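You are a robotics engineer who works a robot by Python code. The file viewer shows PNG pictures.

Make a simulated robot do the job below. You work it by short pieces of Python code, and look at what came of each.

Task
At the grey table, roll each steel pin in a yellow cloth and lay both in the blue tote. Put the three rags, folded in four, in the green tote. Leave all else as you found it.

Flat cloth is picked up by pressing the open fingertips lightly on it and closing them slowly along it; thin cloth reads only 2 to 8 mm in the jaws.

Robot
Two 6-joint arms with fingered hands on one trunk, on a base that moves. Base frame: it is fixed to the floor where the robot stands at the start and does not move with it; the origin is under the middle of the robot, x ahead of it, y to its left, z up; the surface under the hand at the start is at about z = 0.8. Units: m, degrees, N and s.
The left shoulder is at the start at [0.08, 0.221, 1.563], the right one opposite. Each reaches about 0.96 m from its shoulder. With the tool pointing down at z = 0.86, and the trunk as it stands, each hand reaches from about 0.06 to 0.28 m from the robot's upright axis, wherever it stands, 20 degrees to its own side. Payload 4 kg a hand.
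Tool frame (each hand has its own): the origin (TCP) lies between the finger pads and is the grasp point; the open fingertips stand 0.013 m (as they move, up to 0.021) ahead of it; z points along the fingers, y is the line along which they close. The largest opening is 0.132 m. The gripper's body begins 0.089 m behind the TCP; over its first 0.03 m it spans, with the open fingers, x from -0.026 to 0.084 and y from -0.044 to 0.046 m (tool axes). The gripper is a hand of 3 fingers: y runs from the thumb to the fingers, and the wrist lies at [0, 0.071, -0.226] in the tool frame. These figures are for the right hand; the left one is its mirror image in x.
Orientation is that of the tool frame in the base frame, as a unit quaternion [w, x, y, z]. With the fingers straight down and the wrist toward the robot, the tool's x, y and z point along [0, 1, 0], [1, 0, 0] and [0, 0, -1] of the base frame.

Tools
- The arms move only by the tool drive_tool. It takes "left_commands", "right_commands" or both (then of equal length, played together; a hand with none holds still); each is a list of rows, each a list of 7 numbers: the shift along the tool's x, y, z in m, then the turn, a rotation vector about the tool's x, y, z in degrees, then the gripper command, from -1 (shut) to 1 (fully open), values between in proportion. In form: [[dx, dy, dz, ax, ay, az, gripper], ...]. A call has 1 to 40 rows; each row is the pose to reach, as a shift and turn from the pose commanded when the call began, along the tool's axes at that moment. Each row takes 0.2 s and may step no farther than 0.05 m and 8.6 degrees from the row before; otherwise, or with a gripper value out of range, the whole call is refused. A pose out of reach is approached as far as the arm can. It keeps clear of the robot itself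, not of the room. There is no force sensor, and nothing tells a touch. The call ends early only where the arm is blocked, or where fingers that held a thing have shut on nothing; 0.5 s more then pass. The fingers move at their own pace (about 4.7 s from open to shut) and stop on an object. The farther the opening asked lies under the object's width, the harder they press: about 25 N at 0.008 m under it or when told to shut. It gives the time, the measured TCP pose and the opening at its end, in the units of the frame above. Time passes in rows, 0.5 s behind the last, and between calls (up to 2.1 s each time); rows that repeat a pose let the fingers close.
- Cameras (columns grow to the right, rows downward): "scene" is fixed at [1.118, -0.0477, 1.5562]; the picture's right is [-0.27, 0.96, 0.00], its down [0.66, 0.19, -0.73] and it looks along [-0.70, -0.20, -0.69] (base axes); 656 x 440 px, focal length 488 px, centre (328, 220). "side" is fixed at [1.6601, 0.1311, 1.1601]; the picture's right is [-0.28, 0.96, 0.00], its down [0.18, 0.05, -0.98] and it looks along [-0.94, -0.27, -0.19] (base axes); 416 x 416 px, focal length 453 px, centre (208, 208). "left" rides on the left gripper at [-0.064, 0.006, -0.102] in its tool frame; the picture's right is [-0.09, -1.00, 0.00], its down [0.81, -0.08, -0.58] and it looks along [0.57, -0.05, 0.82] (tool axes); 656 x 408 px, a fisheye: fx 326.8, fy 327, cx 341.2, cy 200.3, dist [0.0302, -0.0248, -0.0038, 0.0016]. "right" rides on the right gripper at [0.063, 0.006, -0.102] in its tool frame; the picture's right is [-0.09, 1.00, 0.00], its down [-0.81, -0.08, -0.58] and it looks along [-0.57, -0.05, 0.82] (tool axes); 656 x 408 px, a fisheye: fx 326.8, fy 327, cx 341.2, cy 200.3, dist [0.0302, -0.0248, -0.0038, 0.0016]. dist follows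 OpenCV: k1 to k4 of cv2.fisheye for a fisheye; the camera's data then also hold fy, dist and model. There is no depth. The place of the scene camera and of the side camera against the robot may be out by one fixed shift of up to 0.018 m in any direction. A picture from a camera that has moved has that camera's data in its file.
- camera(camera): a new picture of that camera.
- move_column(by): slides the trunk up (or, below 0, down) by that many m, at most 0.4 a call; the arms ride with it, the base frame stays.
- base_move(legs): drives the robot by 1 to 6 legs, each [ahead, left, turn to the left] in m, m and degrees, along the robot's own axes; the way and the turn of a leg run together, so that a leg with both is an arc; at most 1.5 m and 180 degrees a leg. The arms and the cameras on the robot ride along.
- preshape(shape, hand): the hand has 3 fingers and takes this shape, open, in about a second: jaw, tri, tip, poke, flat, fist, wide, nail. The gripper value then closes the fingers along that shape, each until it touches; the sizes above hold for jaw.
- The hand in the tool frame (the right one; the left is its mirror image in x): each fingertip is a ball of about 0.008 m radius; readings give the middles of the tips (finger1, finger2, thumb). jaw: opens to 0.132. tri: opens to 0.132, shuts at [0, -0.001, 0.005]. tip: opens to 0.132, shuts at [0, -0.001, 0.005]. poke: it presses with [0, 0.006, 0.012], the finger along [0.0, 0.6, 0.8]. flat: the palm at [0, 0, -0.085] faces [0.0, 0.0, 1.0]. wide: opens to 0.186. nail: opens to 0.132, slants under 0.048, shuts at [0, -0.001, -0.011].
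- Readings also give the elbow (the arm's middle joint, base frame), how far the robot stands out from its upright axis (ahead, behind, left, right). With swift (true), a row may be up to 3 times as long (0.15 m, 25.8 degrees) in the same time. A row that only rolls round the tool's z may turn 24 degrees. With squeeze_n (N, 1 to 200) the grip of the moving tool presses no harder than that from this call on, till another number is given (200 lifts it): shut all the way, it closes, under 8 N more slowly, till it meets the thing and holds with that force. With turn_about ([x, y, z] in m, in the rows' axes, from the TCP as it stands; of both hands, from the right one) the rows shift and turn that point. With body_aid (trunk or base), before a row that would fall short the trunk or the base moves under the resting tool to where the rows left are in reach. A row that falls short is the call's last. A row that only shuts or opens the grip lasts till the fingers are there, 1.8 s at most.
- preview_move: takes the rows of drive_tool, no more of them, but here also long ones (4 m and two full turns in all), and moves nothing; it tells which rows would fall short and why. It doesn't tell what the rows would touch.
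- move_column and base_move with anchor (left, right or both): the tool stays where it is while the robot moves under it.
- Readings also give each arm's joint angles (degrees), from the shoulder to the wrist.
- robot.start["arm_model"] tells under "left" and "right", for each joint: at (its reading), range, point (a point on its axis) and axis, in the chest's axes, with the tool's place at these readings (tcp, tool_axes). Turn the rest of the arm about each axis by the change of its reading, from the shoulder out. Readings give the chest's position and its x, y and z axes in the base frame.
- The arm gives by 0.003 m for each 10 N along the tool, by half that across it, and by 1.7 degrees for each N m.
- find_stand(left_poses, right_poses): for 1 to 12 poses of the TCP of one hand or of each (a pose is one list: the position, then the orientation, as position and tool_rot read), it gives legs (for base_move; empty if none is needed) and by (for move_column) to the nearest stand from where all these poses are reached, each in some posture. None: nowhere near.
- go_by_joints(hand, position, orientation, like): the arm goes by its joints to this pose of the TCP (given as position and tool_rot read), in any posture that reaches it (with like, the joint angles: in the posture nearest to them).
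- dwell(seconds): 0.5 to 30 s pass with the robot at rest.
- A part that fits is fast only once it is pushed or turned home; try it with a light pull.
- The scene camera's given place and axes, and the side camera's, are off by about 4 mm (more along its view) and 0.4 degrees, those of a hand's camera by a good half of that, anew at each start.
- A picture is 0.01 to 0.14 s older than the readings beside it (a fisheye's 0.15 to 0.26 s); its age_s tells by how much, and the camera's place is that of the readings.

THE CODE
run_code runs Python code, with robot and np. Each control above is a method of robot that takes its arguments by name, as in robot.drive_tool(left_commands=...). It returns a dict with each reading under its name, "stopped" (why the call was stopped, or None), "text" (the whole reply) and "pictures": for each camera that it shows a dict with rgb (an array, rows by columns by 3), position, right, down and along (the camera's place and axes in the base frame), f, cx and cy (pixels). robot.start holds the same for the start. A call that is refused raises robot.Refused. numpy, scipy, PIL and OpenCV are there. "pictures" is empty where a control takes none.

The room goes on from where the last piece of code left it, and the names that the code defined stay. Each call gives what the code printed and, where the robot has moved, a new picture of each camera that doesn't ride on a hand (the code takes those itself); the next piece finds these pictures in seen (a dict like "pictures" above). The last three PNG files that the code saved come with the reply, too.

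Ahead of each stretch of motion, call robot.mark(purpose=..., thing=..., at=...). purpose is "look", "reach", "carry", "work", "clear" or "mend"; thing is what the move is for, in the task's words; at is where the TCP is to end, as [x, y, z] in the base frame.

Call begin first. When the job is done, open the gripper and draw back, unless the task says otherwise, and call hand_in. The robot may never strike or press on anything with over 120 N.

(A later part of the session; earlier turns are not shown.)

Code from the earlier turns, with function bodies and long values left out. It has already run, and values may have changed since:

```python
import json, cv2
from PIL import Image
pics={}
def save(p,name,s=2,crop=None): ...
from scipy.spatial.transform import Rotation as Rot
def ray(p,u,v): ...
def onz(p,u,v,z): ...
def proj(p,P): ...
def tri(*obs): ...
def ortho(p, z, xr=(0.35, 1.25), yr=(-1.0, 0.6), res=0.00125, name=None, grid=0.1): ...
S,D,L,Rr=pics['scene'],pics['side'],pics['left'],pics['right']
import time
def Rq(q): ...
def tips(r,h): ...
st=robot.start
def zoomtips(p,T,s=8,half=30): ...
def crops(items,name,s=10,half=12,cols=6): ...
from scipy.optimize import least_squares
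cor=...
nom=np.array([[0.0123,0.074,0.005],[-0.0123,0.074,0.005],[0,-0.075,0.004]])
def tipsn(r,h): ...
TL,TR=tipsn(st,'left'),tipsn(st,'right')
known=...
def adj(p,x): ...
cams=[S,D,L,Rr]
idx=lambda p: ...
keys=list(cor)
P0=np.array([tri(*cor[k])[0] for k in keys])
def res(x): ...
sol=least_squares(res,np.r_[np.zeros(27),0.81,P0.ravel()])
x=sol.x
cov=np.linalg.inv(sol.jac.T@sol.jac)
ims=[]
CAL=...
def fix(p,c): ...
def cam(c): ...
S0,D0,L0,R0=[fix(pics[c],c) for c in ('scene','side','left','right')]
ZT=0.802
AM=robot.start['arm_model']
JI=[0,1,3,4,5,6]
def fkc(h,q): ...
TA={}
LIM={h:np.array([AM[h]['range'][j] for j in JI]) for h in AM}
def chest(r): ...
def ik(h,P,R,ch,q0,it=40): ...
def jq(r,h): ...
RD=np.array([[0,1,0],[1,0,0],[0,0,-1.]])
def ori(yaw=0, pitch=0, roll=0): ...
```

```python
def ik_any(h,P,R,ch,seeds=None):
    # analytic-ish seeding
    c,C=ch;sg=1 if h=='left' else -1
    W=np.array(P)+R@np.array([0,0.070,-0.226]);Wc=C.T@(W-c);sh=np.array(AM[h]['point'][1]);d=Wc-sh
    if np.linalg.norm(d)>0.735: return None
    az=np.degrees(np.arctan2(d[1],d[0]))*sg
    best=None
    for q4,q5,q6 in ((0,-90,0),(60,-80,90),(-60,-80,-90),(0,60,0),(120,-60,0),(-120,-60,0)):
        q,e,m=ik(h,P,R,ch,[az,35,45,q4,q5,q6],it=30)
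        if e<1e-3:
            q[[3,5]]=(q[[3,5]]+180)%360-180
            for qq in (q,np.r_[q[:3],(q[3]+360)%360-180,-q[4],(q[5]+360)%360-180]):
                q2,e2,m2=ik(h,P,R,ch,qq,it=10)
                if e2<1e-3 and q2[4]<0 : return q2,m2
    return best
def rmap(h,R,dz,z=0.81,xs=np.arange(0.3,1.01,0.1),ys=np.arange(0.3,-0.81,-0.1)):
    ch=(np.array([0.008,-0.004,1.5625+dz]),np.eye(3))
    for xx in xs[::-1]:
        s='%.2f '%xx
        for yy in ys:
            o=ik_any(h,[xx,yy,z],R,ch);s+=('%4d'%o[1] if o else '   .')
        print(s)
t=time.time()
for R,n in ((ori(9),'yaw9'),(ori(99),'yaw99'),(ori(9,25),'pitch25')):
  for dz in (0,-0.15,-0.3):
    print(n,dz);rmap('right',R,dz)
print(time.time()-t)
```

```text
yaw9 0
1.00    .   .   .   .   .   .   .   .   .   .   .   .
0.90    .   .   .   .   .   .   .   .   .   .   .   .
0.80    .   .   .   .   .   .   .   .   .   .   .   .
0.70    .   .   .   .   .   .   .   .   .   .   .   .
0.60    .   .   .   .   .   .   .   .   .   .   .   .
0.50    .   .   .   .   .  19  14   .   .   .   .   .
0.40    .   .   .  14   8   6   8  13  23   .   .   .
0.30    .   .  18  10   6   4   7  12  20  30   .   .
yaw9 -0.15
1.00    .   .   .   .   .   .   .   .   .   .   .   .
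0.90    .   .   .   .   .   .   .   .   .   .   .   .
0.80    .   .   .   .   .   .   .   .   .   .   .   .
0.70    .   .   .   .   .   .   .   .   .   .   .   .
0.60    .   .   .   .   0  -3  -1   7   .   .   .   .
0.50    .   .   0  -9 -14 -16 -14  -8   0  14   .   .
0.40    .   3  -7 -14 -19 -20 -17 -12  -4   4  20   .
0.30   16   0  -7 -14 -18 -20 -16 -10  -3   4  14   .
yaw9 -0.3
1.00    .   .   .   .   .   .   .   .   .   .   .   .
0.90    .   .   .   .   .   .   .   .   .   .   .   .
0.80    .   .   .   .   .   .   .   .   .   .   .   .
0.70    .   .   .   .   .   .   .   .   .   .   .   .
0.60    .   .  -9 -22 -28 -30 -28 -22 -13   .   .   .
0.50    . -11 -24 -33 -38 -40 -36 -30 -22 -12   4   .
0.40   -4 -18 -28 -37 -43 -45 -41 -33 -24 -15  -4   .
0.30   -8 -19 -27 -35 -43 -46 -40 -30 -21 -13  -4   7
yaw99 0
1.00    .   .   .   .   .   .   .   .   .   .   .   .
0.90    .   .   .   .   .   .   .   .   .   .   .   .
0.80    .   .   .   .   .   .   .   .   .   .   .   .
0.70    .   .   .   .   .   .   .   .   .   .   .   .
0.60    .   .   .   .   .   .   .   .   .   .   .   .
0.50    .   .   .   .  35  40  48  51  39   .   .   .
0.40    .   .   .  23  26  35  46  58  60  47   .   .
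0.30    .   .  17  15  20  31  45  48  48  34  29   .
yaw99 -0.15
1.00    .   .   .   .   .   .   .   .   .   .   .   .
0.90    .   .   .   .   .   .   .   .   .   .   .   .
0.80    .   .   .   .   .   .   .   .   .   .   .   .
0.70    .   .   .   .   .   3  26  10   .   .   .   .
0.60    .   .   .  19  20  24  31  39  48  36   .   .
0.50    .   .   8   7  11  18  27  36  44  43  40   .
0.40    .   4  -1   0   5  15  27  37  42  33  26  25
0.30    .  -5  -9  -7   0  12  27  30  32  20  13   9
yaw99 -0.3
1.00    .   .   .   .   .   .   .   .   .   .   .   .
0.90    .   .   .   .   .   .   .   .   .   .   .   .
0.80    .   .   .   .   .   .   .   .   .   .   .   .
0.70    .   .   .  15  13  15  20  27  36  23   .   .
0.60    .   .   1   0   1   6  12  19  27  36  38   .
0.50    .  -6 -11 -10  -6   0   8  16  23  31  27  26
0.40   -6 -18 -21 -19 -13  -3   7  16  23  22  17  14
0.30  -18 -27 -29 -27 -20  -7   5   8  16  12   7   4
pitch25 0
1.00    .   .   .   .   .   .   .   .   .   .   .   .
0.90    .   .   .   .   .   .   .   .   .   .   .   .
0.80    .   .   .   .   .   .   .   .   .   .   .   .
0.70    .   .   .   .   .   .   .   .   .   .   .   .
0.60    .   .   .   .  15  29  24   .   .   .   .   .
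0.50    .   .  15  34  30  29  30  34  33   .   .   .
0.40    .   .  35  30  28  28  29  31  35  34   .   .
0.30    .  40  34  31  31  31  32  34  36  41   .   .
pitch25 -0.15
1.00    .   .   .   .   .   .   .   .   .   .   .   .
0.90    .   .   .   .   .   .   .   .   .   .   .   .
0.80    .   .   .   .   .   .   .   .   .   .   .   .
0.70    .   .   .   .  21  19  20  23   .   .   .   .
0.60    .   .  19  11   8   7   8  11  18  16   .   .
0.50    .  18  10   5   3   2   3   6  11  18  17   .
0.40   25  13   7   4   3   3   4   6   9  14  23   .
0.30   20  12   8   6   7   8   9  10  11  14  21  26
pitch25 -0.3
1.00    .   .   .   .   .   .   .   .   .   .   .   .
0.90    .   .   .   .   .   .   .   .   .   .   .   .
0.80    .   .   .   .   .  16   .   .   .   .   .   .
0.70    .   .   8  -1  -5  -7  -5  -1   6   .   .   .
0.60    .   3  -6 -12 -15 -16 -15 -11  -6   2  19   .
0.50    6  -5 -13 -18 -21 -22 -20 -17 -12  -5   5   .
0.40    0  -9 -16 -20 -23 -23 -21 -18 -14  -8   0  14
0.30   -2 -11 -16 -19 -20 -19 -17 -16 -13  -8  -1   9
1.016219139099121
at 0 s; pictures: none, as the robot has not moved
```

```python
from scipy.interpolate import PchipInterpolator
from scipy.spatial.transform import Slerp
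TH=8.8;RT=Rot.from_euler('z',TH,degrees=True).as_matrix()
def W(u,v,z): return RT@np.array([u,v,z],float)
def U(P): return (RT.T@np.asarray(P,float).T).T
def O(yaw=0,pitch=0,roll=0): return ori(TH+yaw,pitch,roll)
HS=('left','right')
cur=robot.start
cmd={h:[np.array(cur[h+'_position']),RD.copy(),0.132] for h in HS}
def sync(r,hs=HS):
    for h in hs: cmd[h][0]=np.array(r[h+'_position']);cmd[h][1]=Rq(r[h+'_tool_rot'])
def show(r=None,hs=HS):
    r=r or cur
    print('t',r['time_s'],'stopped',r['stopped'],'base',r['robot x, y, heading'],'chest z',r['chest position'][2])
    for h in hs:
        P=np.array(r[h+'_position']);e=P-cmd[h][0];a=np.degrees(Rot.from_matrix(Rq(r[h+'_tool_rot'])@cmd[h][1].T).as_rotvec())
        print(' ',h,'uvz',U(P).round(4),'err mm',(U(e)*1000).round(1),'deg',U(a).round(1),'w',r[h+'_gripper_width'],'tips',r[h+'_fingertips'],'q',r[h+'_joint angles'])
def plan(left=None,right=None,v=0.18,om=36,ease=0.4,minrows=1,start=None):
    """keys: (P,R[,width[,speed]]); the width of a key is asked for from the start of its segment"""
    start=start or cmd
    ks={h:k for h,k in (('left',left),('right',right)) if k}
    n=max(len(k) for k in ks.values());assert all(len(k)==n for k in ks.values())
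    Ps={};Rs={};Ws={};dur=np.zeros(n)
    for h,k in ks.items():
        Ps[h]=[start[h][0]];Rs[h]=[start[h][1]];Ws[h]=[start[h][2]]
        for i,kk in enumerate(k):
            kk=list(kk)+[None]*(4-len(kk))
            Ps[h].append(Ps[h][-1] if kk[0] is None else np.array(kk[0],float));Rs[h].append(Rs[h][-1] if kk[1] is None else kk[1]);Ws[h].append(Ws[h][-1] if kk[2] is None else kk[2])
            d=np.linalg.norm(Ps[h][-1]-Ps[h][-2])/(kk[3] or v);a=np.degrees(Rot.from_matrix(Rs[h][-1]@Rs[h][-2].T).magnitude())/om
            dur[i]=max(dur[i],d,a,1e-3)
    s=np.r_[0,np.cumsum(dur)];T=s[-1]
    N=max(minrows,int(np.ceil((T+ease)/0.2)))
    while True:
        tt=np.linspace(0,1,400);e=min(0.5,max(ease,1e-3)/(T+ease));vel=np.clip(np.minimum(tt,1-tt)/e,0,1)+1e-6;cs=np.cumsum(vel);cs=(cs-cs[0])/(cs[-1]-cs[0])
        ss=np.clip(np.interp(np.arange(1,N+1)/N,tt,cs)*T,0,T)
        out={};ok=True
        for h in ks:
            P=PchipInterpolator(s,U(np.array(Ps[h])))(ss)@RT.T;R=Slerp(s,Rot.from_matrix(Rs[h]))(ss).as_matrix()
            w=[Ws[h][min(n,max(1,np.searchsorted(s,x_-1e-9)))] for x_ in ss]
            out[h]=list(zip(P,R,w))
            PP=np.vstack([start[h][0],P]);RR=Rot.from_matrix(np.concatenate([[start[h][1]],R]))
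            if np.linalg.norm(np.diff(PP,axis=0),axis=1).max()>0.049 or np.degrees((RR[1:]*RR[:-1].inv()).magnitude()).max()>8.5: ok=False
        if ok: return out
        N+=1
def endof(pl,start=None):
    s={h:list((start or cmd)[h]) for h in HS}
    for h in pl: s[h]=list(pl[h][-1])
    return s
def cat(*pls):
    return {h:sum([p[h] for p in pls],[]) for h in pls[0]}
def rows_of(h,seq):
    P0,R0_,_=cmd[h]
    return [[*map(float,R0_.T@(P-P0)),*map(float,np.degrees(Rot.from_matrix(R0_.T@R).as_rotvec())),float(np.clip(w/0.066-1,-1,1))] for P,R,w in seq]
def check(pl,ch=None,q0=None):
    ch=ch or chest(cur);ch=(ch[0]+ch[1]@np.array([0.0033,0,-0.0015]),ch[1]);o={}
    for h in pl:
        q=jq(cur,h) if q0 is None else q0[h];ms=[];el=[];dq=0
        for P,R,w in pl[h]:
            q2,e,m=ik(h,P,R,ch,q);dq=max(dq,np.abs(q2-q).max());q=q2;ms.append(int(m) if e<1e-3 else -99)
        print(h,len(ms),'rows margins',ms,'q end',q.round(),'maxdq',round(dq));o[h]=q
    return o
def preview(pl):
    print(robot.preview_move(**{h+'_commands':rows_of(h,pl[h][:40]) for h in pl})['text'])
def run(pl,quiet=False,**kw):
    global cur
    n=len(next(iter(pl.values())));k=int(np.ceil(n/40));b=np.linspace(0,n,k+1).round().astype(int)
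    for i0,i1 in zip(b[:-1],b[1:]):
        r=robot.drive_tool(**{h+'_commands':rows_of(h,pl[h][i0:i1]) for h in pl},**kw);cur=r
        for h in pl: cmd[h]=list(pl[h][i1-1])
        extra=[l for l in r['text'].split('\n') if not l.startswith(('time_s','left_','right_','trunk travel','robot x','stands out','chest'))]
        if extra: print('NOTE',extra)
        if r['stopped']: print('STOPPED',r['stopped']);show(r);sync(r,tuple(pl));raise RuntimeError('stopped')
    if not quiet: show(r,tuple(pl))
    return r
def grip(left=None,right=None,n=1,**kw):
    return run({h:[(cmd[h][0],cmd[h][1],w)]*n for h,w in (('left',left),('right',right)) if w is not None},**kw)
def base_to(u,v,hd=TH,**kw):
    global cur
    bx,by,bh=cur['robot x, y, heading'];T=W(u,v,0)[:2]-[bx,by];dh=hd-bh
    a=np.radians(bh+dh/2);loc=np.array([[np.cos(a),np.sin(a)],[-np.sin(a),np.cos(a)]])@T
    cur=robot.base_move(legs=[[float(loc[0]),float(loc[1]),float(dh)]],**kw);sync(cur);print(U([*cur['robot x, y, heading'][:2],0]).round(4));show();return cur
def column(by,**kw):
    global cur
    cur=robot.move_column(by=float(by),**kw);sync(cur);show();return cur
def chat(u,v,dz=0,hd=TH): return (W(u,v,1.5625+dz)+Rot.from_euler('z',hd,degrees=True).apply([0.0085,0,0]),Rot.from_euler('z',hd,degrees=True).as_matrix())
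def mg(h,u,v,z,R,ch):
    o=ik_any(h,W(u,v,z),R,ch);return None if o is None else int(o[1])
for bu in (0,0.03):
  for dz in (0,0.025):
    ch=chat(bu,-0.294,dz)
    print(bu,dz,'pin',[mg('right',0.47,-0.52,z,O(3,p),ch) for z,p in((0.83,0),(0.83,10),(0.88,10),(0.88,20))],'pin2',[mg('right',0.552,-0.52,z,O(3,p),ch) for z,p in((0.83,0),(0.83,10),(0.83,20),(0.88,20))],
      'place',[mg('right',0.47,-0.294,z,O(0,p),ch) for z,p in((0.818,0),(0.818,10),(0.86,10))],
      'flap',[mg('right',u,-0.394,z,O(0,p),ch) for u,z,p in((0.4,0.815,0),(0.42,0.86,0),(0.47,0.865,0),(0.51,0.82,0))],
      'roll',[mg('right',u,-0.294,0.875,O(0,78),ch) for u in (0.46,0.6,0.7,0.75)])
```

```text
0 0 pin [7, 11, 2, 10] pin2 [None, 21, 24, 14] place [None, 22, 12] flap [7, 0, 1, None] roll [54, 45, None, None]
0 0.025 pin [14, 17, 6, 15] pin2 [None, None, 31, 19] place [None, 27, 18] flap [13, 4, 7, None] roll [54, 32, None, None]
0.03 0 pin [4, 10, 1, 10] pin2 [18, 16, 22, 12] place [17, 19, 11] flap [6, -1, 0, 14] roll [49, 51, 13, None]
0.03 0.025 pin [10, 15, 5, 14] pin2 [None, 23, 27, 17] place [None, 26, 16] flap [11, 3, 4, None] roll [49, 41, None, None]
at 0 s; pictures: none, as the robot has not moved
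```

```python
robot.mark(purpose='reach',thing='steel pin',at=W(0.47,-0.5217,0.83).tolist())
base_to(0.03,-0.294)
print(cur['text'])
```

```text
[ 0.0329 -0.2903  0.    ]
t 2.8 stopped None base [0.0769, -0.2819, 8.5] chest z 1.5625
  left uvz [ 0.5968 -0.3546  0.9948] err mm [0. 0. 0.] deg [0. 0. 0.] w 0.1318 tips [[-0.0124, 0.0741, 0.0045], [0.0121, 0.0737, 0.0052], [0.0001, -0.0754, 0.0037]] q [-27.1, 44.5, 0.0, 35.1, 18.6, -115.3, 29.5]
  right uvz [ 0.5031 -0.7847  0.9235] err mm [0. 0. 0.] deg [0. 0. 0.] w 0.1318 tips [[0.0126, 0.073, 0.0052], [-0.0126, 0.0747, 0.005], [0.0, -0.0748, 0.0039]] q [30.5, 26.3, 0.0, 54.7, -21.0, -115.3, -33.6]
time_s: 2.8
left_position: [0.644, -0.2591, 0.9948]
left_tool_rot: [-0.004, 0.652, 0.758, 0.001]
left_gripper_width: 0.1318
left_shape: jaw
left_fingertips: [[-0.0124, 0.0741, 0.0045], [0.0121, 0.0737, 0.0052], [0.0001, -0.0754, 0.0037]]
left_joint angles: [-27.1, 44.5, 0.0, 35.1, 18.6, -115.3, 29.5]
left_elbow: [0.397, -0.144, 1.322]
right_position: [0.6172, -0.6985, 0.9235]
right_tool_rot: [-0.002, 0.651, 0.759, 0.0]
right_gripper_width: 0.1318
right_shape: jaw
right_fingertips: [[0.0126, 0.073, 0.0052], [-0.0126, 0.0747, 0.005], [0.0, -0.0748, 0.0039]]
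right_joint angles: [30.5, 26.3, 0.0, 54.7, -21.0, -115.3, -33.6]
right_elbow: [0.375, -0.563, 1.243]
trunk travel left (down, up): [-0.815, 0.025]
robot x, y, heading: [0.0769, -0.2819, 8.5]
stands out: [0.7, 0.29, 0.31, 0.55]
chest position: [0.0827, -0.2865, 1.5625]
chest axes: [[0.9884, 0.152, -0.0035], [-0.152, 0.9884, 0.0028], [0.0039, -0.0022, 1.0]]
at 3 s; pictures: scene, side
```

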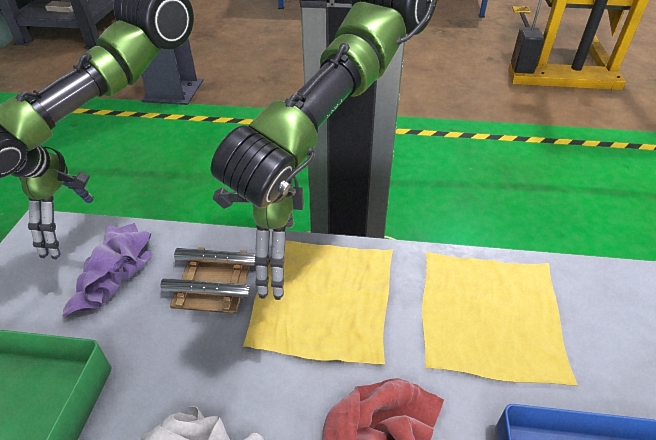

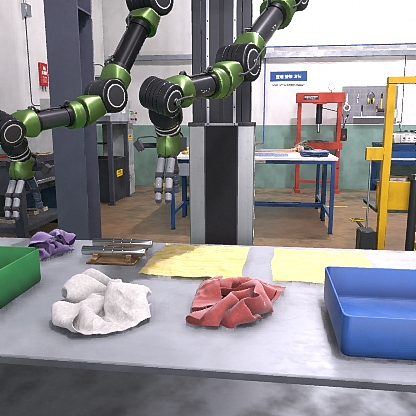

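```python
L1=cam('left');R1=cam('right');S1=fix(seen['scene'],'scene');D1=fix(seen['side'],'side')
save(L1,'left.png');save(R1,'right.png')
```

```text
at 3 s; pictures: left.png, right.png
```

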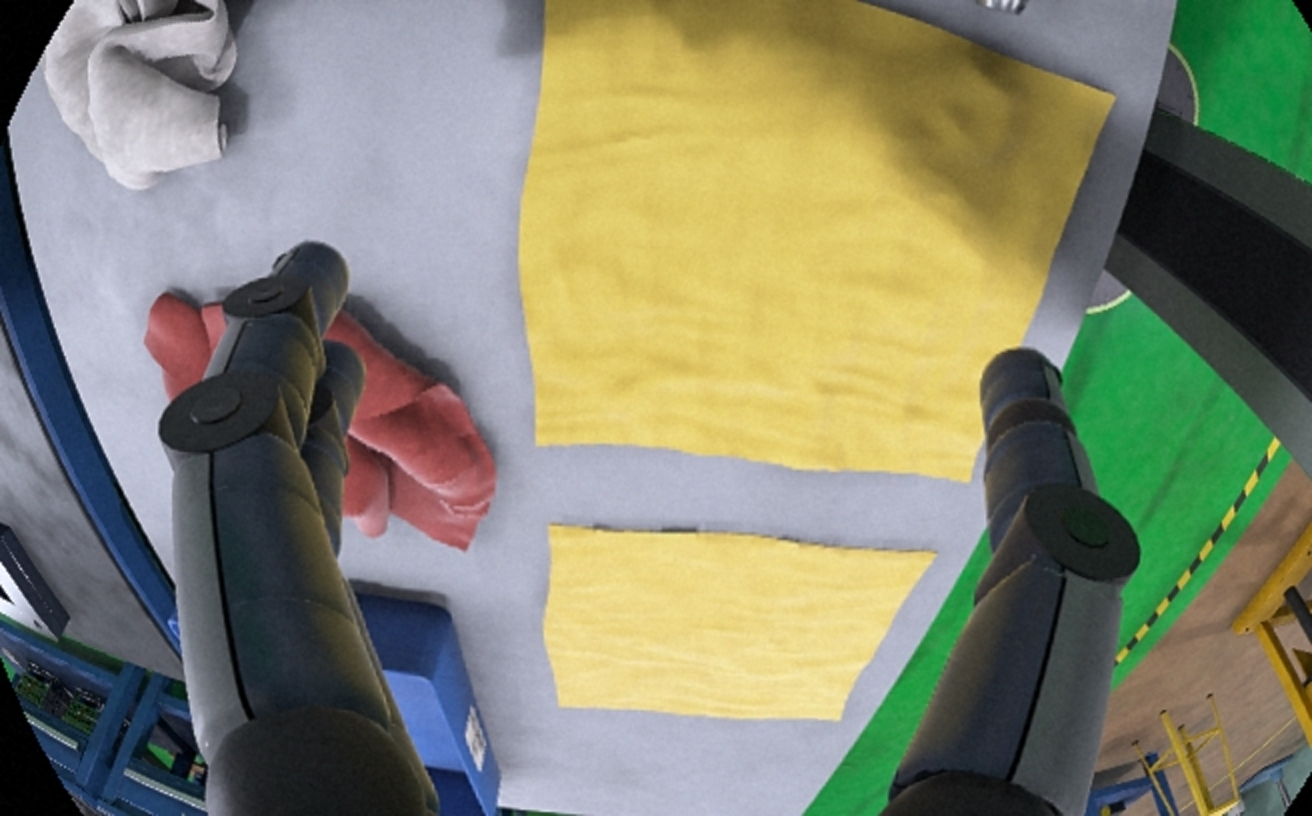

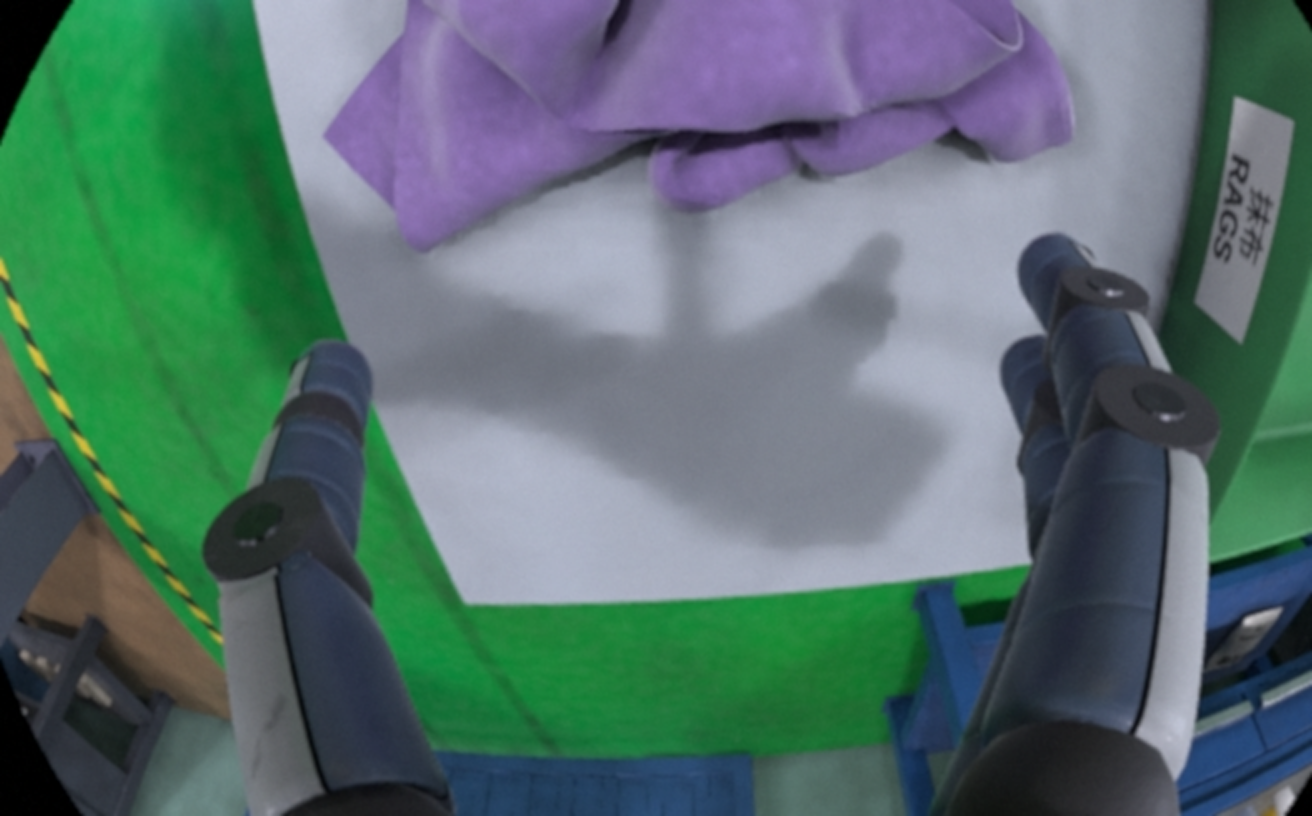

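```python
for n,a,b in (('A',(461,285.6),(420.3,360.3)),('B',(272.3,290.8),(279.3,353.5)),('C',(232,123.8),(275.3,262)),('D',(501.4,120.3),(468.5,275.7)),('E',(213,58.3),(268,222.3)),('F',(507.9,54.5),(485,241.5))):
    P,r=tri((L0,*a),(L1,*b));print(n,U(P).round(4),r)
P,r=tri((R0,385.6,379.3),(R1,232.7,302.5));print('T',U(P),r)
print('H',U(onz(L1,557.5,48,0.804)))
PIN1=(np.array([0.5626,-0.5255,0.8283])+[0.5262,-0.3617,0.8266])/2;PIN2=(np.array([0.6418,-0.5112,0.8291])+[0.6073,-0.3457,0.8275])/2
print(U(PIN1),U(PIN2))
Rp=O(3.5,10)
pl=plan(left=[(W(0.46,-0.19,0.95),O(0,8),0.06),(W(0.31,-0.08,0.91),O(0,8),0.026)],right=[(W(0.47,-0.62,0.91),O(2,14),0.05),(PIN1+[0,0,0.055]-0.01*RT[:,0],O(3.5,12),0.05)],v=0.14)
check(pl);preview(pl)
```

```text
A [0.3907 0.1566 0.8053] [0.0006 0.0006]
B [0.6639 0.1499 0.8026] [0.0008 0.0008]
C [ 0.6584 -0.1014  0.7988] [0.0002 0.0002]
D [ 0.3842 -0.0923  0.7992] [0.0008 0.0008]
E [ 0.6643 -0.1698  0.7994] [0.0005 0.0005]
F [ 0.3874 -0.1623  0.8021] [0.0002 0.0002]
T [ 0.35195528 -1.01570061  0.7979    ] [0.0011 0.0011]
H [ 0.3857198  -0.41552135  0.804     ]
[ 0.47012701 -0.5216636   0.82745   ] [ 0.55165125 -0.51895375  0.8283    ]
left 17 rows margins [-1, -4, -7, -9, -10, -11, -11, -11, -10, -10, -10, -9, -8, -7, -5, -4, -3] q end [  -2.  -22.  109.    1. -119.    2.] maxdq 10
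right 17 rows margins [0, -1, -2, -3, -3, -2, -1, 0, 0, 0, 0, 0, 0, 1, 1, 1, 2] q end [   1.   -1.   86.   -2. -113.   -5.] maxdq 6
left hand would fall short: row 1, 2, 3, 4, 5, 6, 7, 8, 9, 10, 11, 12, 13, 14, 15, 16, 17 (row 1: joint 5 at its end (1 is at the shoulder); short by 0.004 m and 0.0 degrees; no clear posture reaches the last pose from here; it does with the base 0.1 m ahead and 0.0 to the left; it does with the tool turned by [12.0, -9.0, 2.0] degrees about the base axes; with body_aid the robot looks for a place from which the rows are in reach)
right hand would fall short: row 2, 3, 4, 5, 6, 7, 8, 9, 10 (row 2: joint 5 at its end (1 is at the shoulder); short by 0.019 m and 1.0 degrees; another posture of the arm reaches the last pose; with body_aid the robot looks for a place from which the rows are in reach)
left fingertips at the last pose, as now bent (base frame): [[0.391, -0.03, 0.916], [0.387, -0.006, 0.916], [0.243, -0.041, 0.896]]
right fingertips at the last pose, as now bent (base frame): [[0.602, -0.416, 0.895], [0.607, -0.439, 0.895], [0.462, -0.459, 0.865]]
at 3 s; pictures: scene, side
```

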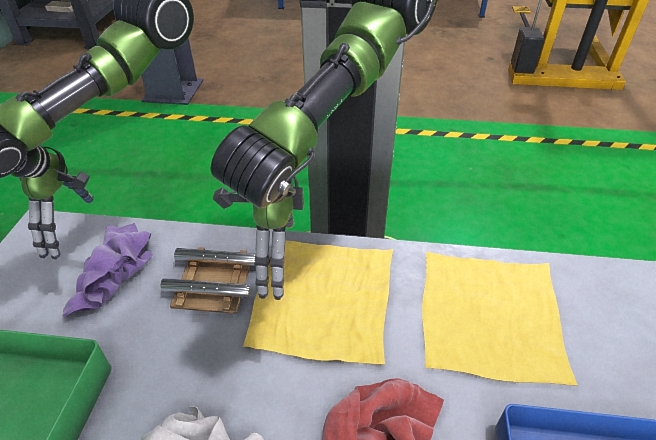

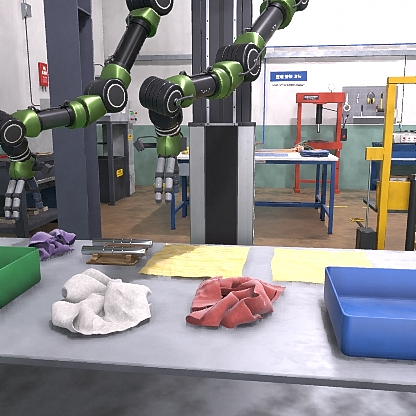

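```python
ZT=0.800
pl=plan(left=[(W(0.46,-0.19,0.93),O(0,19),0.06),(W(0.32,-0.08,0.88),O(0,13),0.026)],right=[(W(0.47,-0.63,0.91),O(2,20),0.05),(PIN1+[0,0,0.055]-0.012*RT[:,0],O(3.5,15),0.05)],v=0.14)
check(pl)
pv=robot.preview_move(**{h+'_commands':rows_of(h,pl[h]) for h in pl})['text'];print(pv)
if 'would fall short' not in pv:
    run(pl)
    L2=cam('left');R2=cam('right');save(L2,'left.png');save(R2,'right.png')
```

```text
left 17 rows margins [-1, -4, -5, -6, -6, -5, -3, -1, 1, 2, 2, 2, 3, 4, 5, 5, 6] q end [  -2.  -23.  105.    1. -109.    2.] maxdq 11
right 17 rows margins [0, -1, -1, -1, 0, 0, 1, 3, 5, 5, 5, 5, 4, 4, 4, 4, 4] q end [   1.   -4.   89.   -2. -110.   -5.] maxdq 7
left hand would fall short: row 1, 2, 3, 4, 5, 6, 7, 8, 9, 10, 11, 12, 13, 14, 15, 16, 17 (row 1: joint 5 at its end (1 is at the shoulder); short by 0.003 m and 0.0 degrees; another posture of the arm reaches the last pose; with body_aid the robot looks for a place from which the rows are in reach)
right hand would fall short: row 2, 3, 4, 5 (row 2: joint 5 at its end (1 is at the shoulder); short by 0.014 m and 2.0 degrees; another posture of the arm reaches the last pose; with body_aid the robot looks for a place from which the rows are in reach)
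left fingertips at the last pose, as now bent (base frame): [[0.4, -0.029, 0.892], [0.397, -0.005, 0.892], [0.255, -0.039, 0.859]]
right fingertips at the last pose, as now bent (base frame): [[0.6, -0.416, 0.899], [0.605, -0.44, 0.899], [0.461, -0.459, 0.861]]
at 3 s; pictures: scene, side
```

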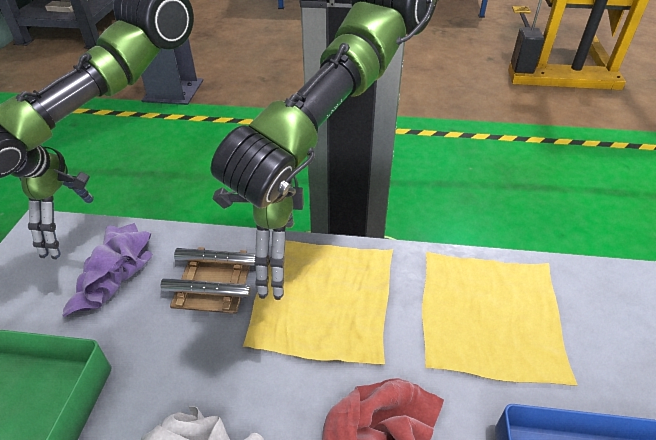

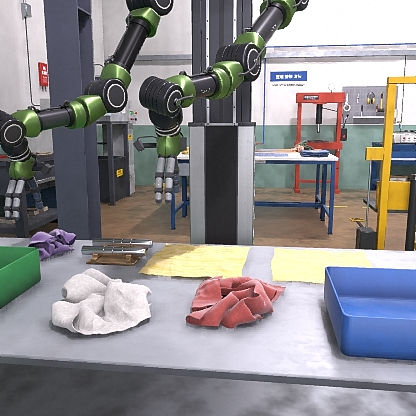

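```python
def go(pl,force=False,**kw):
    check(pl)
    pv=robot.preview_move(**{h+'_commands':rows_of(h,pl[h][:40]) for h in pl})['text']
    if 'would fall short' in pv and not force:
        print(pv);raise RuntimeError('preview')
    return run(pl,**kw)
pl=plan(left=[(W(0.57,-0.32,0.965),O(0,13),0.06),(W(0.46,-0.19,0.92),O(0,22),0.06),(W(0.32,-0.08,0.88),O(0,13),0.026)],right=[(W(0.495,-0.755,0.918),O(0,11),0.05),(W(0.47,-0.63,0.905),O(2,20),0.05),(PIN1+[0,0,0.055]-0.012*RT[:,0],O(3.5,15),0.05)],v=0.14)
go(pl)
L2=cam('left');R2=cam('right');save(L2,'left.png');save(R2,'right.png')
```

```text
left 17 rows margins [0, -1, 0, 0, 1, 1, 2, 4, 5, 6, 5, 5, 5, 5, 5, 5, 6] q end [  -2.  -23.  105.    1. -109.    2.] maxdq 13
right 17 rows margins [0, 0, 3, 3, 3, 3, 4, 5, 6, 6, 6, 5, 5, 5, 4, 4, 4] q end [   1.   -4.   89.   -2. -110.   -5.] maxdq 8
left hand would fall short: row 2, 3, 4, 5, 6, 7, 8, 9, 10, 11, 12, 13, 14, 15, 16, 17 (row 2: joint 5 at its end (1 is at the shoulder); short by 0.021 m and 5.0 degrees; another posture of the arm reaches the last pose; with body_aid the robot looks for a place from which the rows are in reach)
left fingertips at the last pose, as now bent (base frame): [[0.4, -0.029, 0.892], [0.397, -0.005, 0.892], [0.255, -0.039, 0.859]]
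right fingertips at the last pose, as now bent (base frame): [[0.6, -0.416, 0.899], [0.605, -0.44, 0.899], [0.461, -0.459, 0.861]]
Traceback (most recent call last):
  File "code13", line 9, in <module>
    go(pl)
    ~~^^^^
  File "code13", line 6, in go
    print(pv);raise RuntimeError('preview')
              ^^^^^^^^^^^^^^^^^^^^^^^^^^^^^
RuntimeError: preview
at 3 s; pictures: scene, side
```

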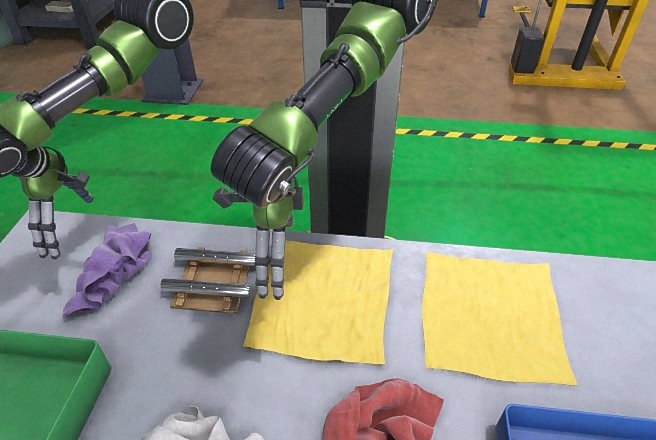

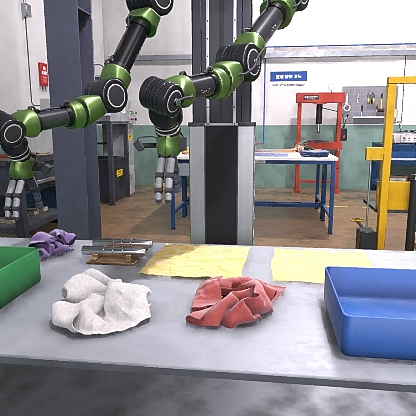

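```python
pl=plan(left=[(W(0.592,-0.345,0.96),O(0,12),0.06),(W(0.46,-0.19,0.915),O(0,22),0.06),(W(0.32,-0.08,0.88),O(0,13),0.026)],right=[(W(0.495,-0.755,0.918),O(0,11),0.05),(W(0.47,-0.63,0.905),O(2,20),0.05),(PIN1+[0,0,0.055]-0.012*RT[:,0],O(3.5,15),0.05)],v=0.14)
go(pl)
L2=cam('left');R2=cam('right');save(L2,'left.png');save(R2,'right.png')
```

```text
left 18 rows margins [0, 3, 5, 5, 5, 4, 4, 4, 5, 6, 7, 6, 6, 5, 5, 5, 6, 6] q end [  -2.  -23.  105.    1. -109.    2.] maxdq 8
right 18 rows margins [0, 1, 3, 3, 3, 3, 4, 4, 5, 6, 6, 6, 5, 5, 5, 4, 4, 4] q end [   1.   -4.   89.   -2. -110.   -5.] maxdq 8
NOTE ["left joints allow a turn about the tool's z of: [170.0, -70.0]", "right joints allow a turn about the tool's z of: [170.0, -160.0]"]
t 7.4 stopped None base [0.0769, -0.2818, 8.6] chest z 1.5626
  left uvz [ 0.318  -0.0776  0.8801] err mm [-2.   2.4  0.1] deg [-0.1  0.1 -0.1] w 0.0245 tips [[-0.0117, 0.0205, 0.0055], [0.0116, 0.0191, 0.0044], [0.0, -0.0217, 0.0043]] q [-1.6, -22.8, 0.0, 104.6, 0.8, -108.8, 1.6]
  right uvz [ 0.4572 -0.5194  0.8841] err mm [-0.9  2.3  1.6] deg [ 0.1  0.  -0.1] w 0.0493 tips [[0.0113, 0.0319, 0.0046], [-0.0117, 0.0313, 0.0055], [-0.0001, -0.0334, 0.0042]] q [1.0, -3.4, 0.0, 88.8, -2.0, -110.3, -4.8]
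at 7 s; pictures: scene, side, left.png, right.png
```

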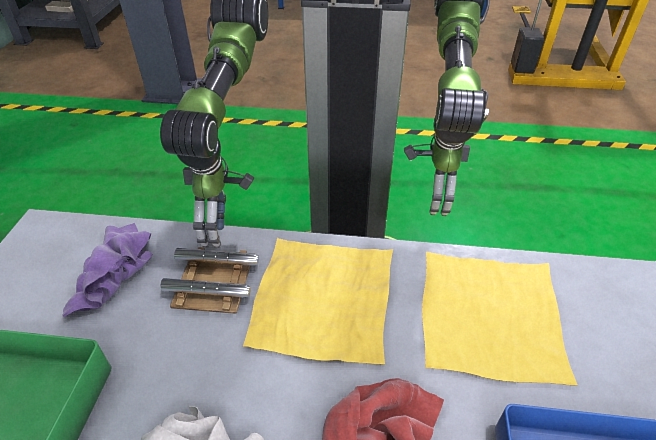

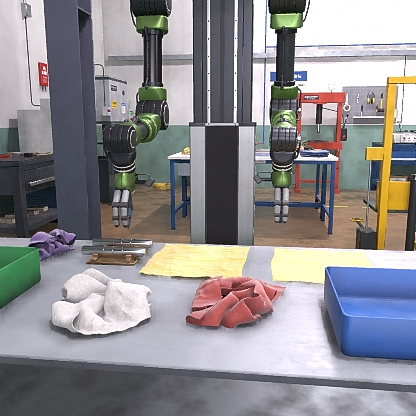

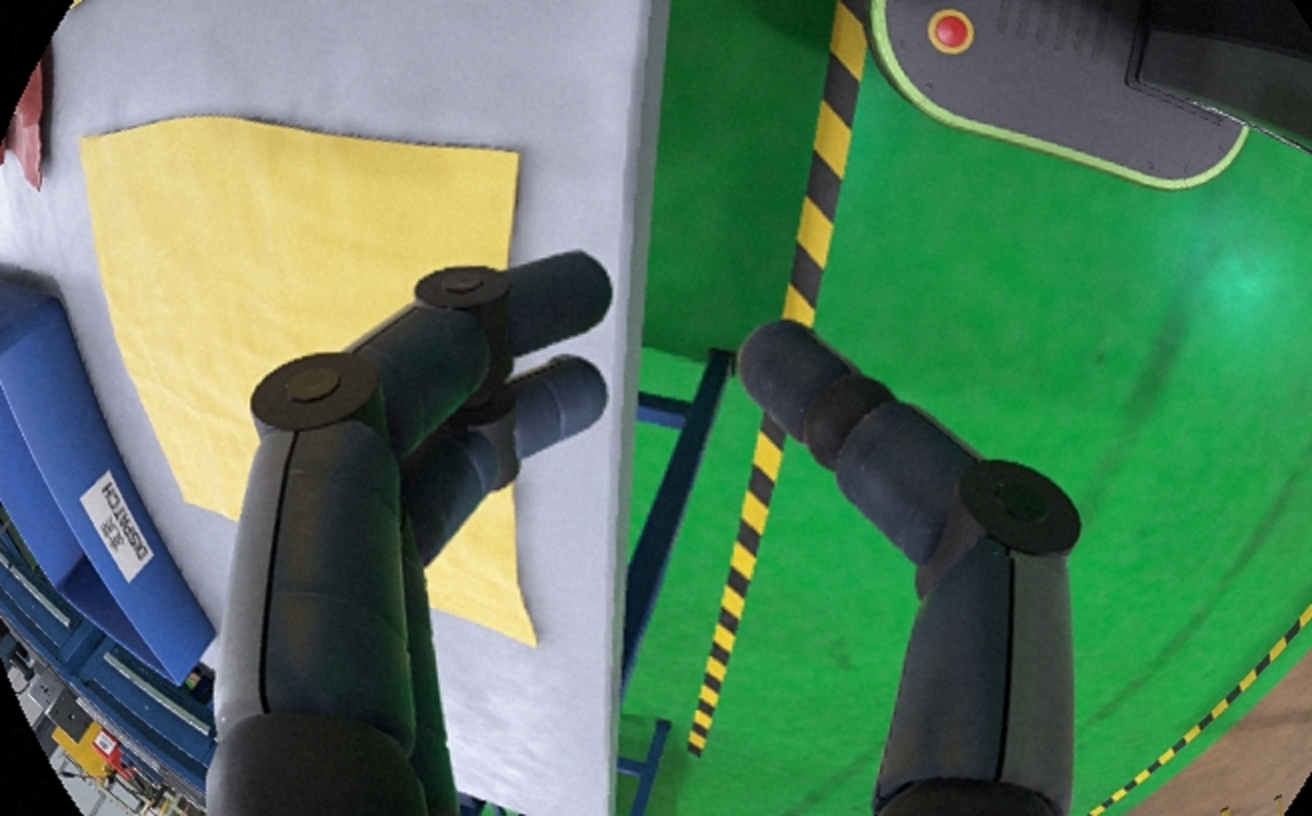

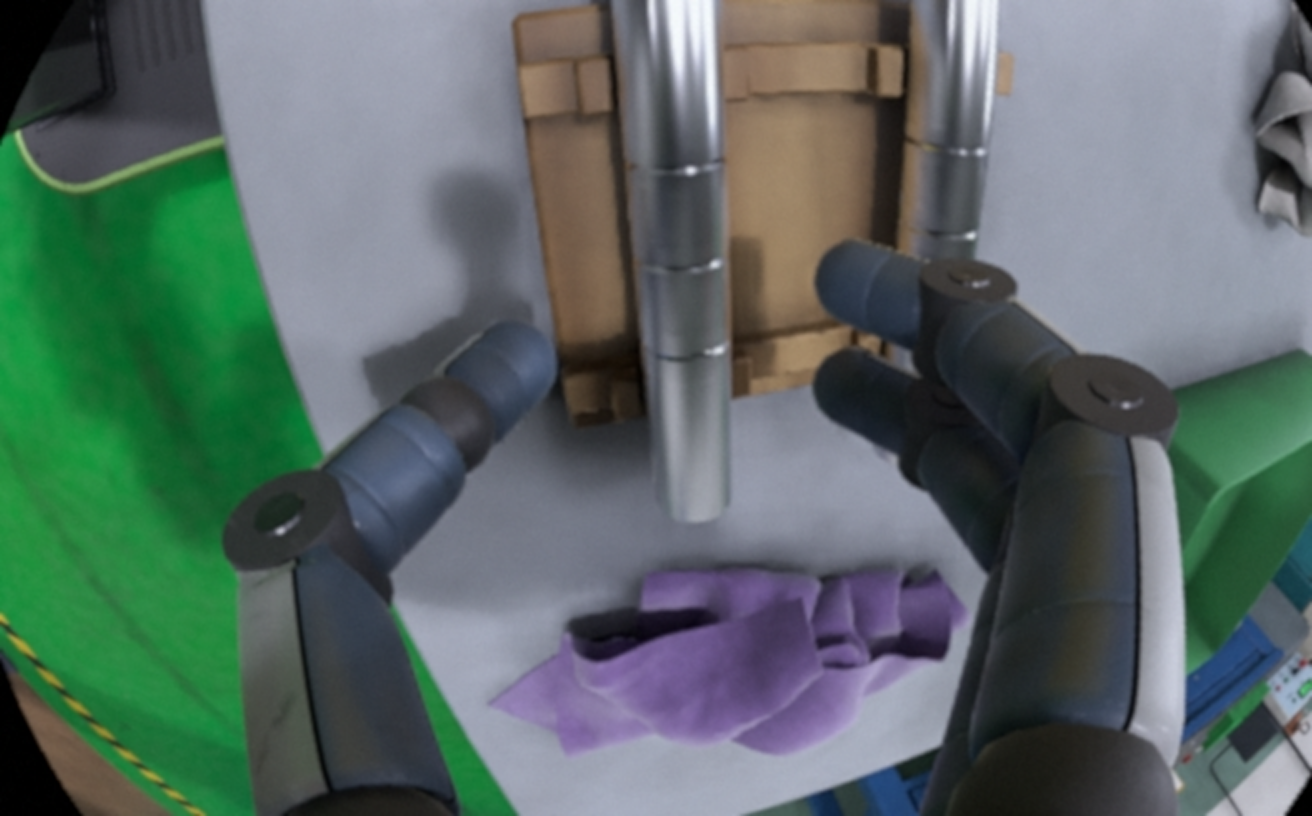

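```python
sync(cur)
print('groove top',U(onz(R2,342,134,0.8395)),U(onz(R2,339,86,0.8395)),U(onz(R2,345,178.5,0.8395)))
for row,(a,b) in ((10,(613,718)),(266,(643,724)),(480,(653,731))):
    A=onz(R2,a/2,row/2,0.8275);B=onz(R2,b/2,row/2,0.8275);print(U(A).round(4),U(B).round(4),U((A+B)/2).round(4))
print('end',tri((R2,345.5,260),(R0,475.5,149)))
for z in (0.0,0.2,0.3): print(z,U(onz(L2,436,5,z)),U(onz(L2,585,95,z)),U(onz(L2,480,65,z)))
print('leg',U(onz(L2,362,178,0.0)))
print('edge',U(onz(L2,326,5,ZT)),U(onz(L2,306,400,ZT)))
for n,a,b in (('A',(461,285.6),(268,323)),('C',(232,123.8),(40.5,68.5)),('D',(501.4,120.3),(259,76.3))):
    P,r=tri((L0,*a),(L2,*b));print(n,U(P).round(4),r)
```

```text
groove top [ 0.4707394  -0.51883165  0.8395    ] [ 0.47014544 -0.49449618  0.8395    ] [ 0.47151412 -0.5443777   0.8395    ]
[ 0.4594 -0.4565  0.8275] [ 0.4844 -0.4575  0.8275] [ 0.4719 -0.457   0.8275]
[ 0.4628 -0.5218  0.8275] [ 0.485  -0.5249  0.8275] [ 0.4739 -0.5234  0.8275]
[ 0.4611 -0.5947  0.8275] [ 0.4875 -0.6016  0.8275] [ 0.4743 -0.5982  0.8275]
end (array([ 0.5566, -0.523 ,  0.8418]), array([0.0005, 0.0005]))
0.0 [ 0.25516082 -0.1647897   0.        ] [-0.26222486 -0.02860024  0.        ] [ 0.09862467 -0.01999707  0.        ]
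0.2 [ 0.26409456 -0.16018271  0.2       ] [-0.14773772 -0.05177766  0.2       ] [ 0.13949383 -0.04492965  0.2       ]
0.3 [ 0.26856143 -0.15787921  0.3       ] [-0.09049415 -0.06336638  0.3       ] [ 0.1599284  -0.05739594  0.3       ]
leg [0.39312546 0.43637511 0.        ]
edge [ 0.34824788 -0.13831868  0.8       ] [0.3474209  0.36805385 0.8       ]
A [0.3902 0.1562 0.8048] [0.0006 0.0006]
C [ 0.6586 -0.1007  0.7983] [0.0005 0.0005]
D [ 0.3855 -0.0939  0.8031] [0. 0.]
at 7 s; pictures: none, as the robot has not moved
```

```python
PIN1=W(0.4722,-0.5203,0.828)
Rp=O(2.3,8)
G=PIN1-0.0025*Rp[:,2]
robot.mark(purpose='reach',thing='steel pin',at=G.tolist())
pl=plan(right=[(G-0.02*Rp[:,2],O(2.3,10),0.046),(G,Rp,0.044,0.06)],v=0.1)
pl['right'].append((G,Rp,0.0))
go(pl,squeeze_n=25)
save(cam('right'),'right.png')
```

```text
right 7 rows margins [4, 5, 6, 7, 8, 8, 8] q end [   1.    6.   68.   -2. -106.   -3.] maxdq 6
NOTE ["right joints allow a turn about the tool's z of: [170.0, -160.0]"]
t 10.5 stopped None base [0.0769, -0.2818, 8.6] chest z 1.5625
  right uvz [ 0.4712 -0.5213  0.83  ] err mm [-0.7 -1.  -0.5] deg [-0.4 -0.   0.1] w 0.022 tips [[0.0118, 0.0187, 0.0051], [-0.0121, 0.0173, 0.0043], [-0.0006, -0.0181, 0.0022]] q [0.8, 6.0, 0.0, 68.3, -2.1, -106.0, -3.1]
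at 11 s; pictures: scene, side, right.png
```

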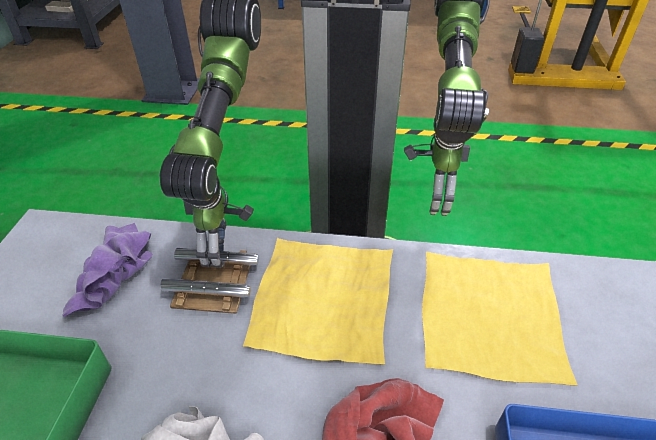

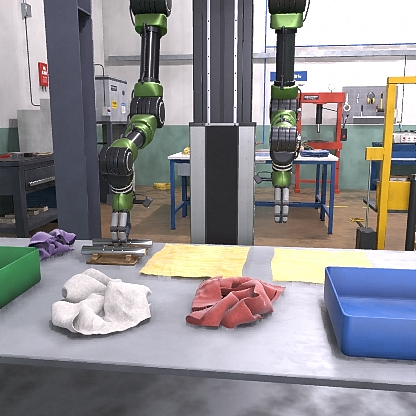

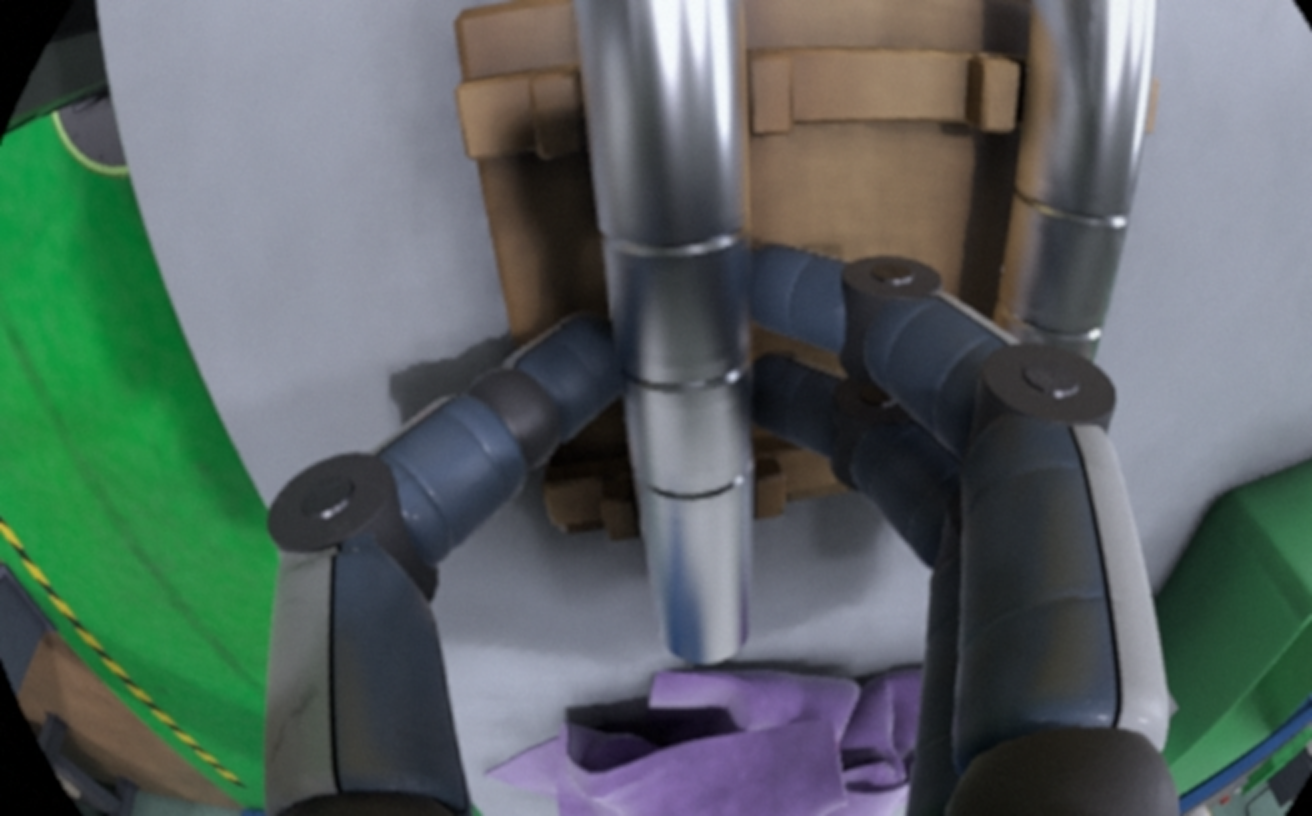

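```python
R3=cam('right')
robot.mark(purpose='carry',thing='steel pin',at=W(0.474,-0.291,0.817).tolist())
pl=plan(right=[(W(0.471,-0.519,0.858),O(2.3,9),0.0,0.08),(W(0.472,-0.42,0.866),O(0.5,9),0.0),(W(0.474,-0.30,0.845),O(-1.3,4),0.0),(W(0.474,-0.291,0.828),O(-1.3,2),0.0,0.06)],v=0.15)
go(pl)
R4=cam('right');save(R4,'right.png');save(cam('side'),'side.png',8,(130,205,260,290))
```

```text
right 13 rows margins [7, 5, 4, 3, 3, 3, 4, 5, 7, 10, 12, 14, 15] q end [ -27.   23.   43.   18. -100.   26.] maxdq 6
NOTE ["right joints allow a turn about the tool's z of: [140.0, -210.0]"]
t 13.6 stopped None base [0.0769, -0.2818, 8.6] chest z 1.5625
  right uvz [ 0.4735 -0.2909  0.8275] err mm [-0.5  0.1 -0.5] deg [-0.   0.1  0. ] w 0.022 tips [[0.0118, 0.0187, 0.0051], [-0.0121, 0.0173, 0.0043], [-0.0006, -0.0181, 0.0022]] q [-27.5, 22.7, 0.0, 43.1, 17.5, -99.7, 26.4]
at 14 s; pictures: scene, side, right.png, side.png
```

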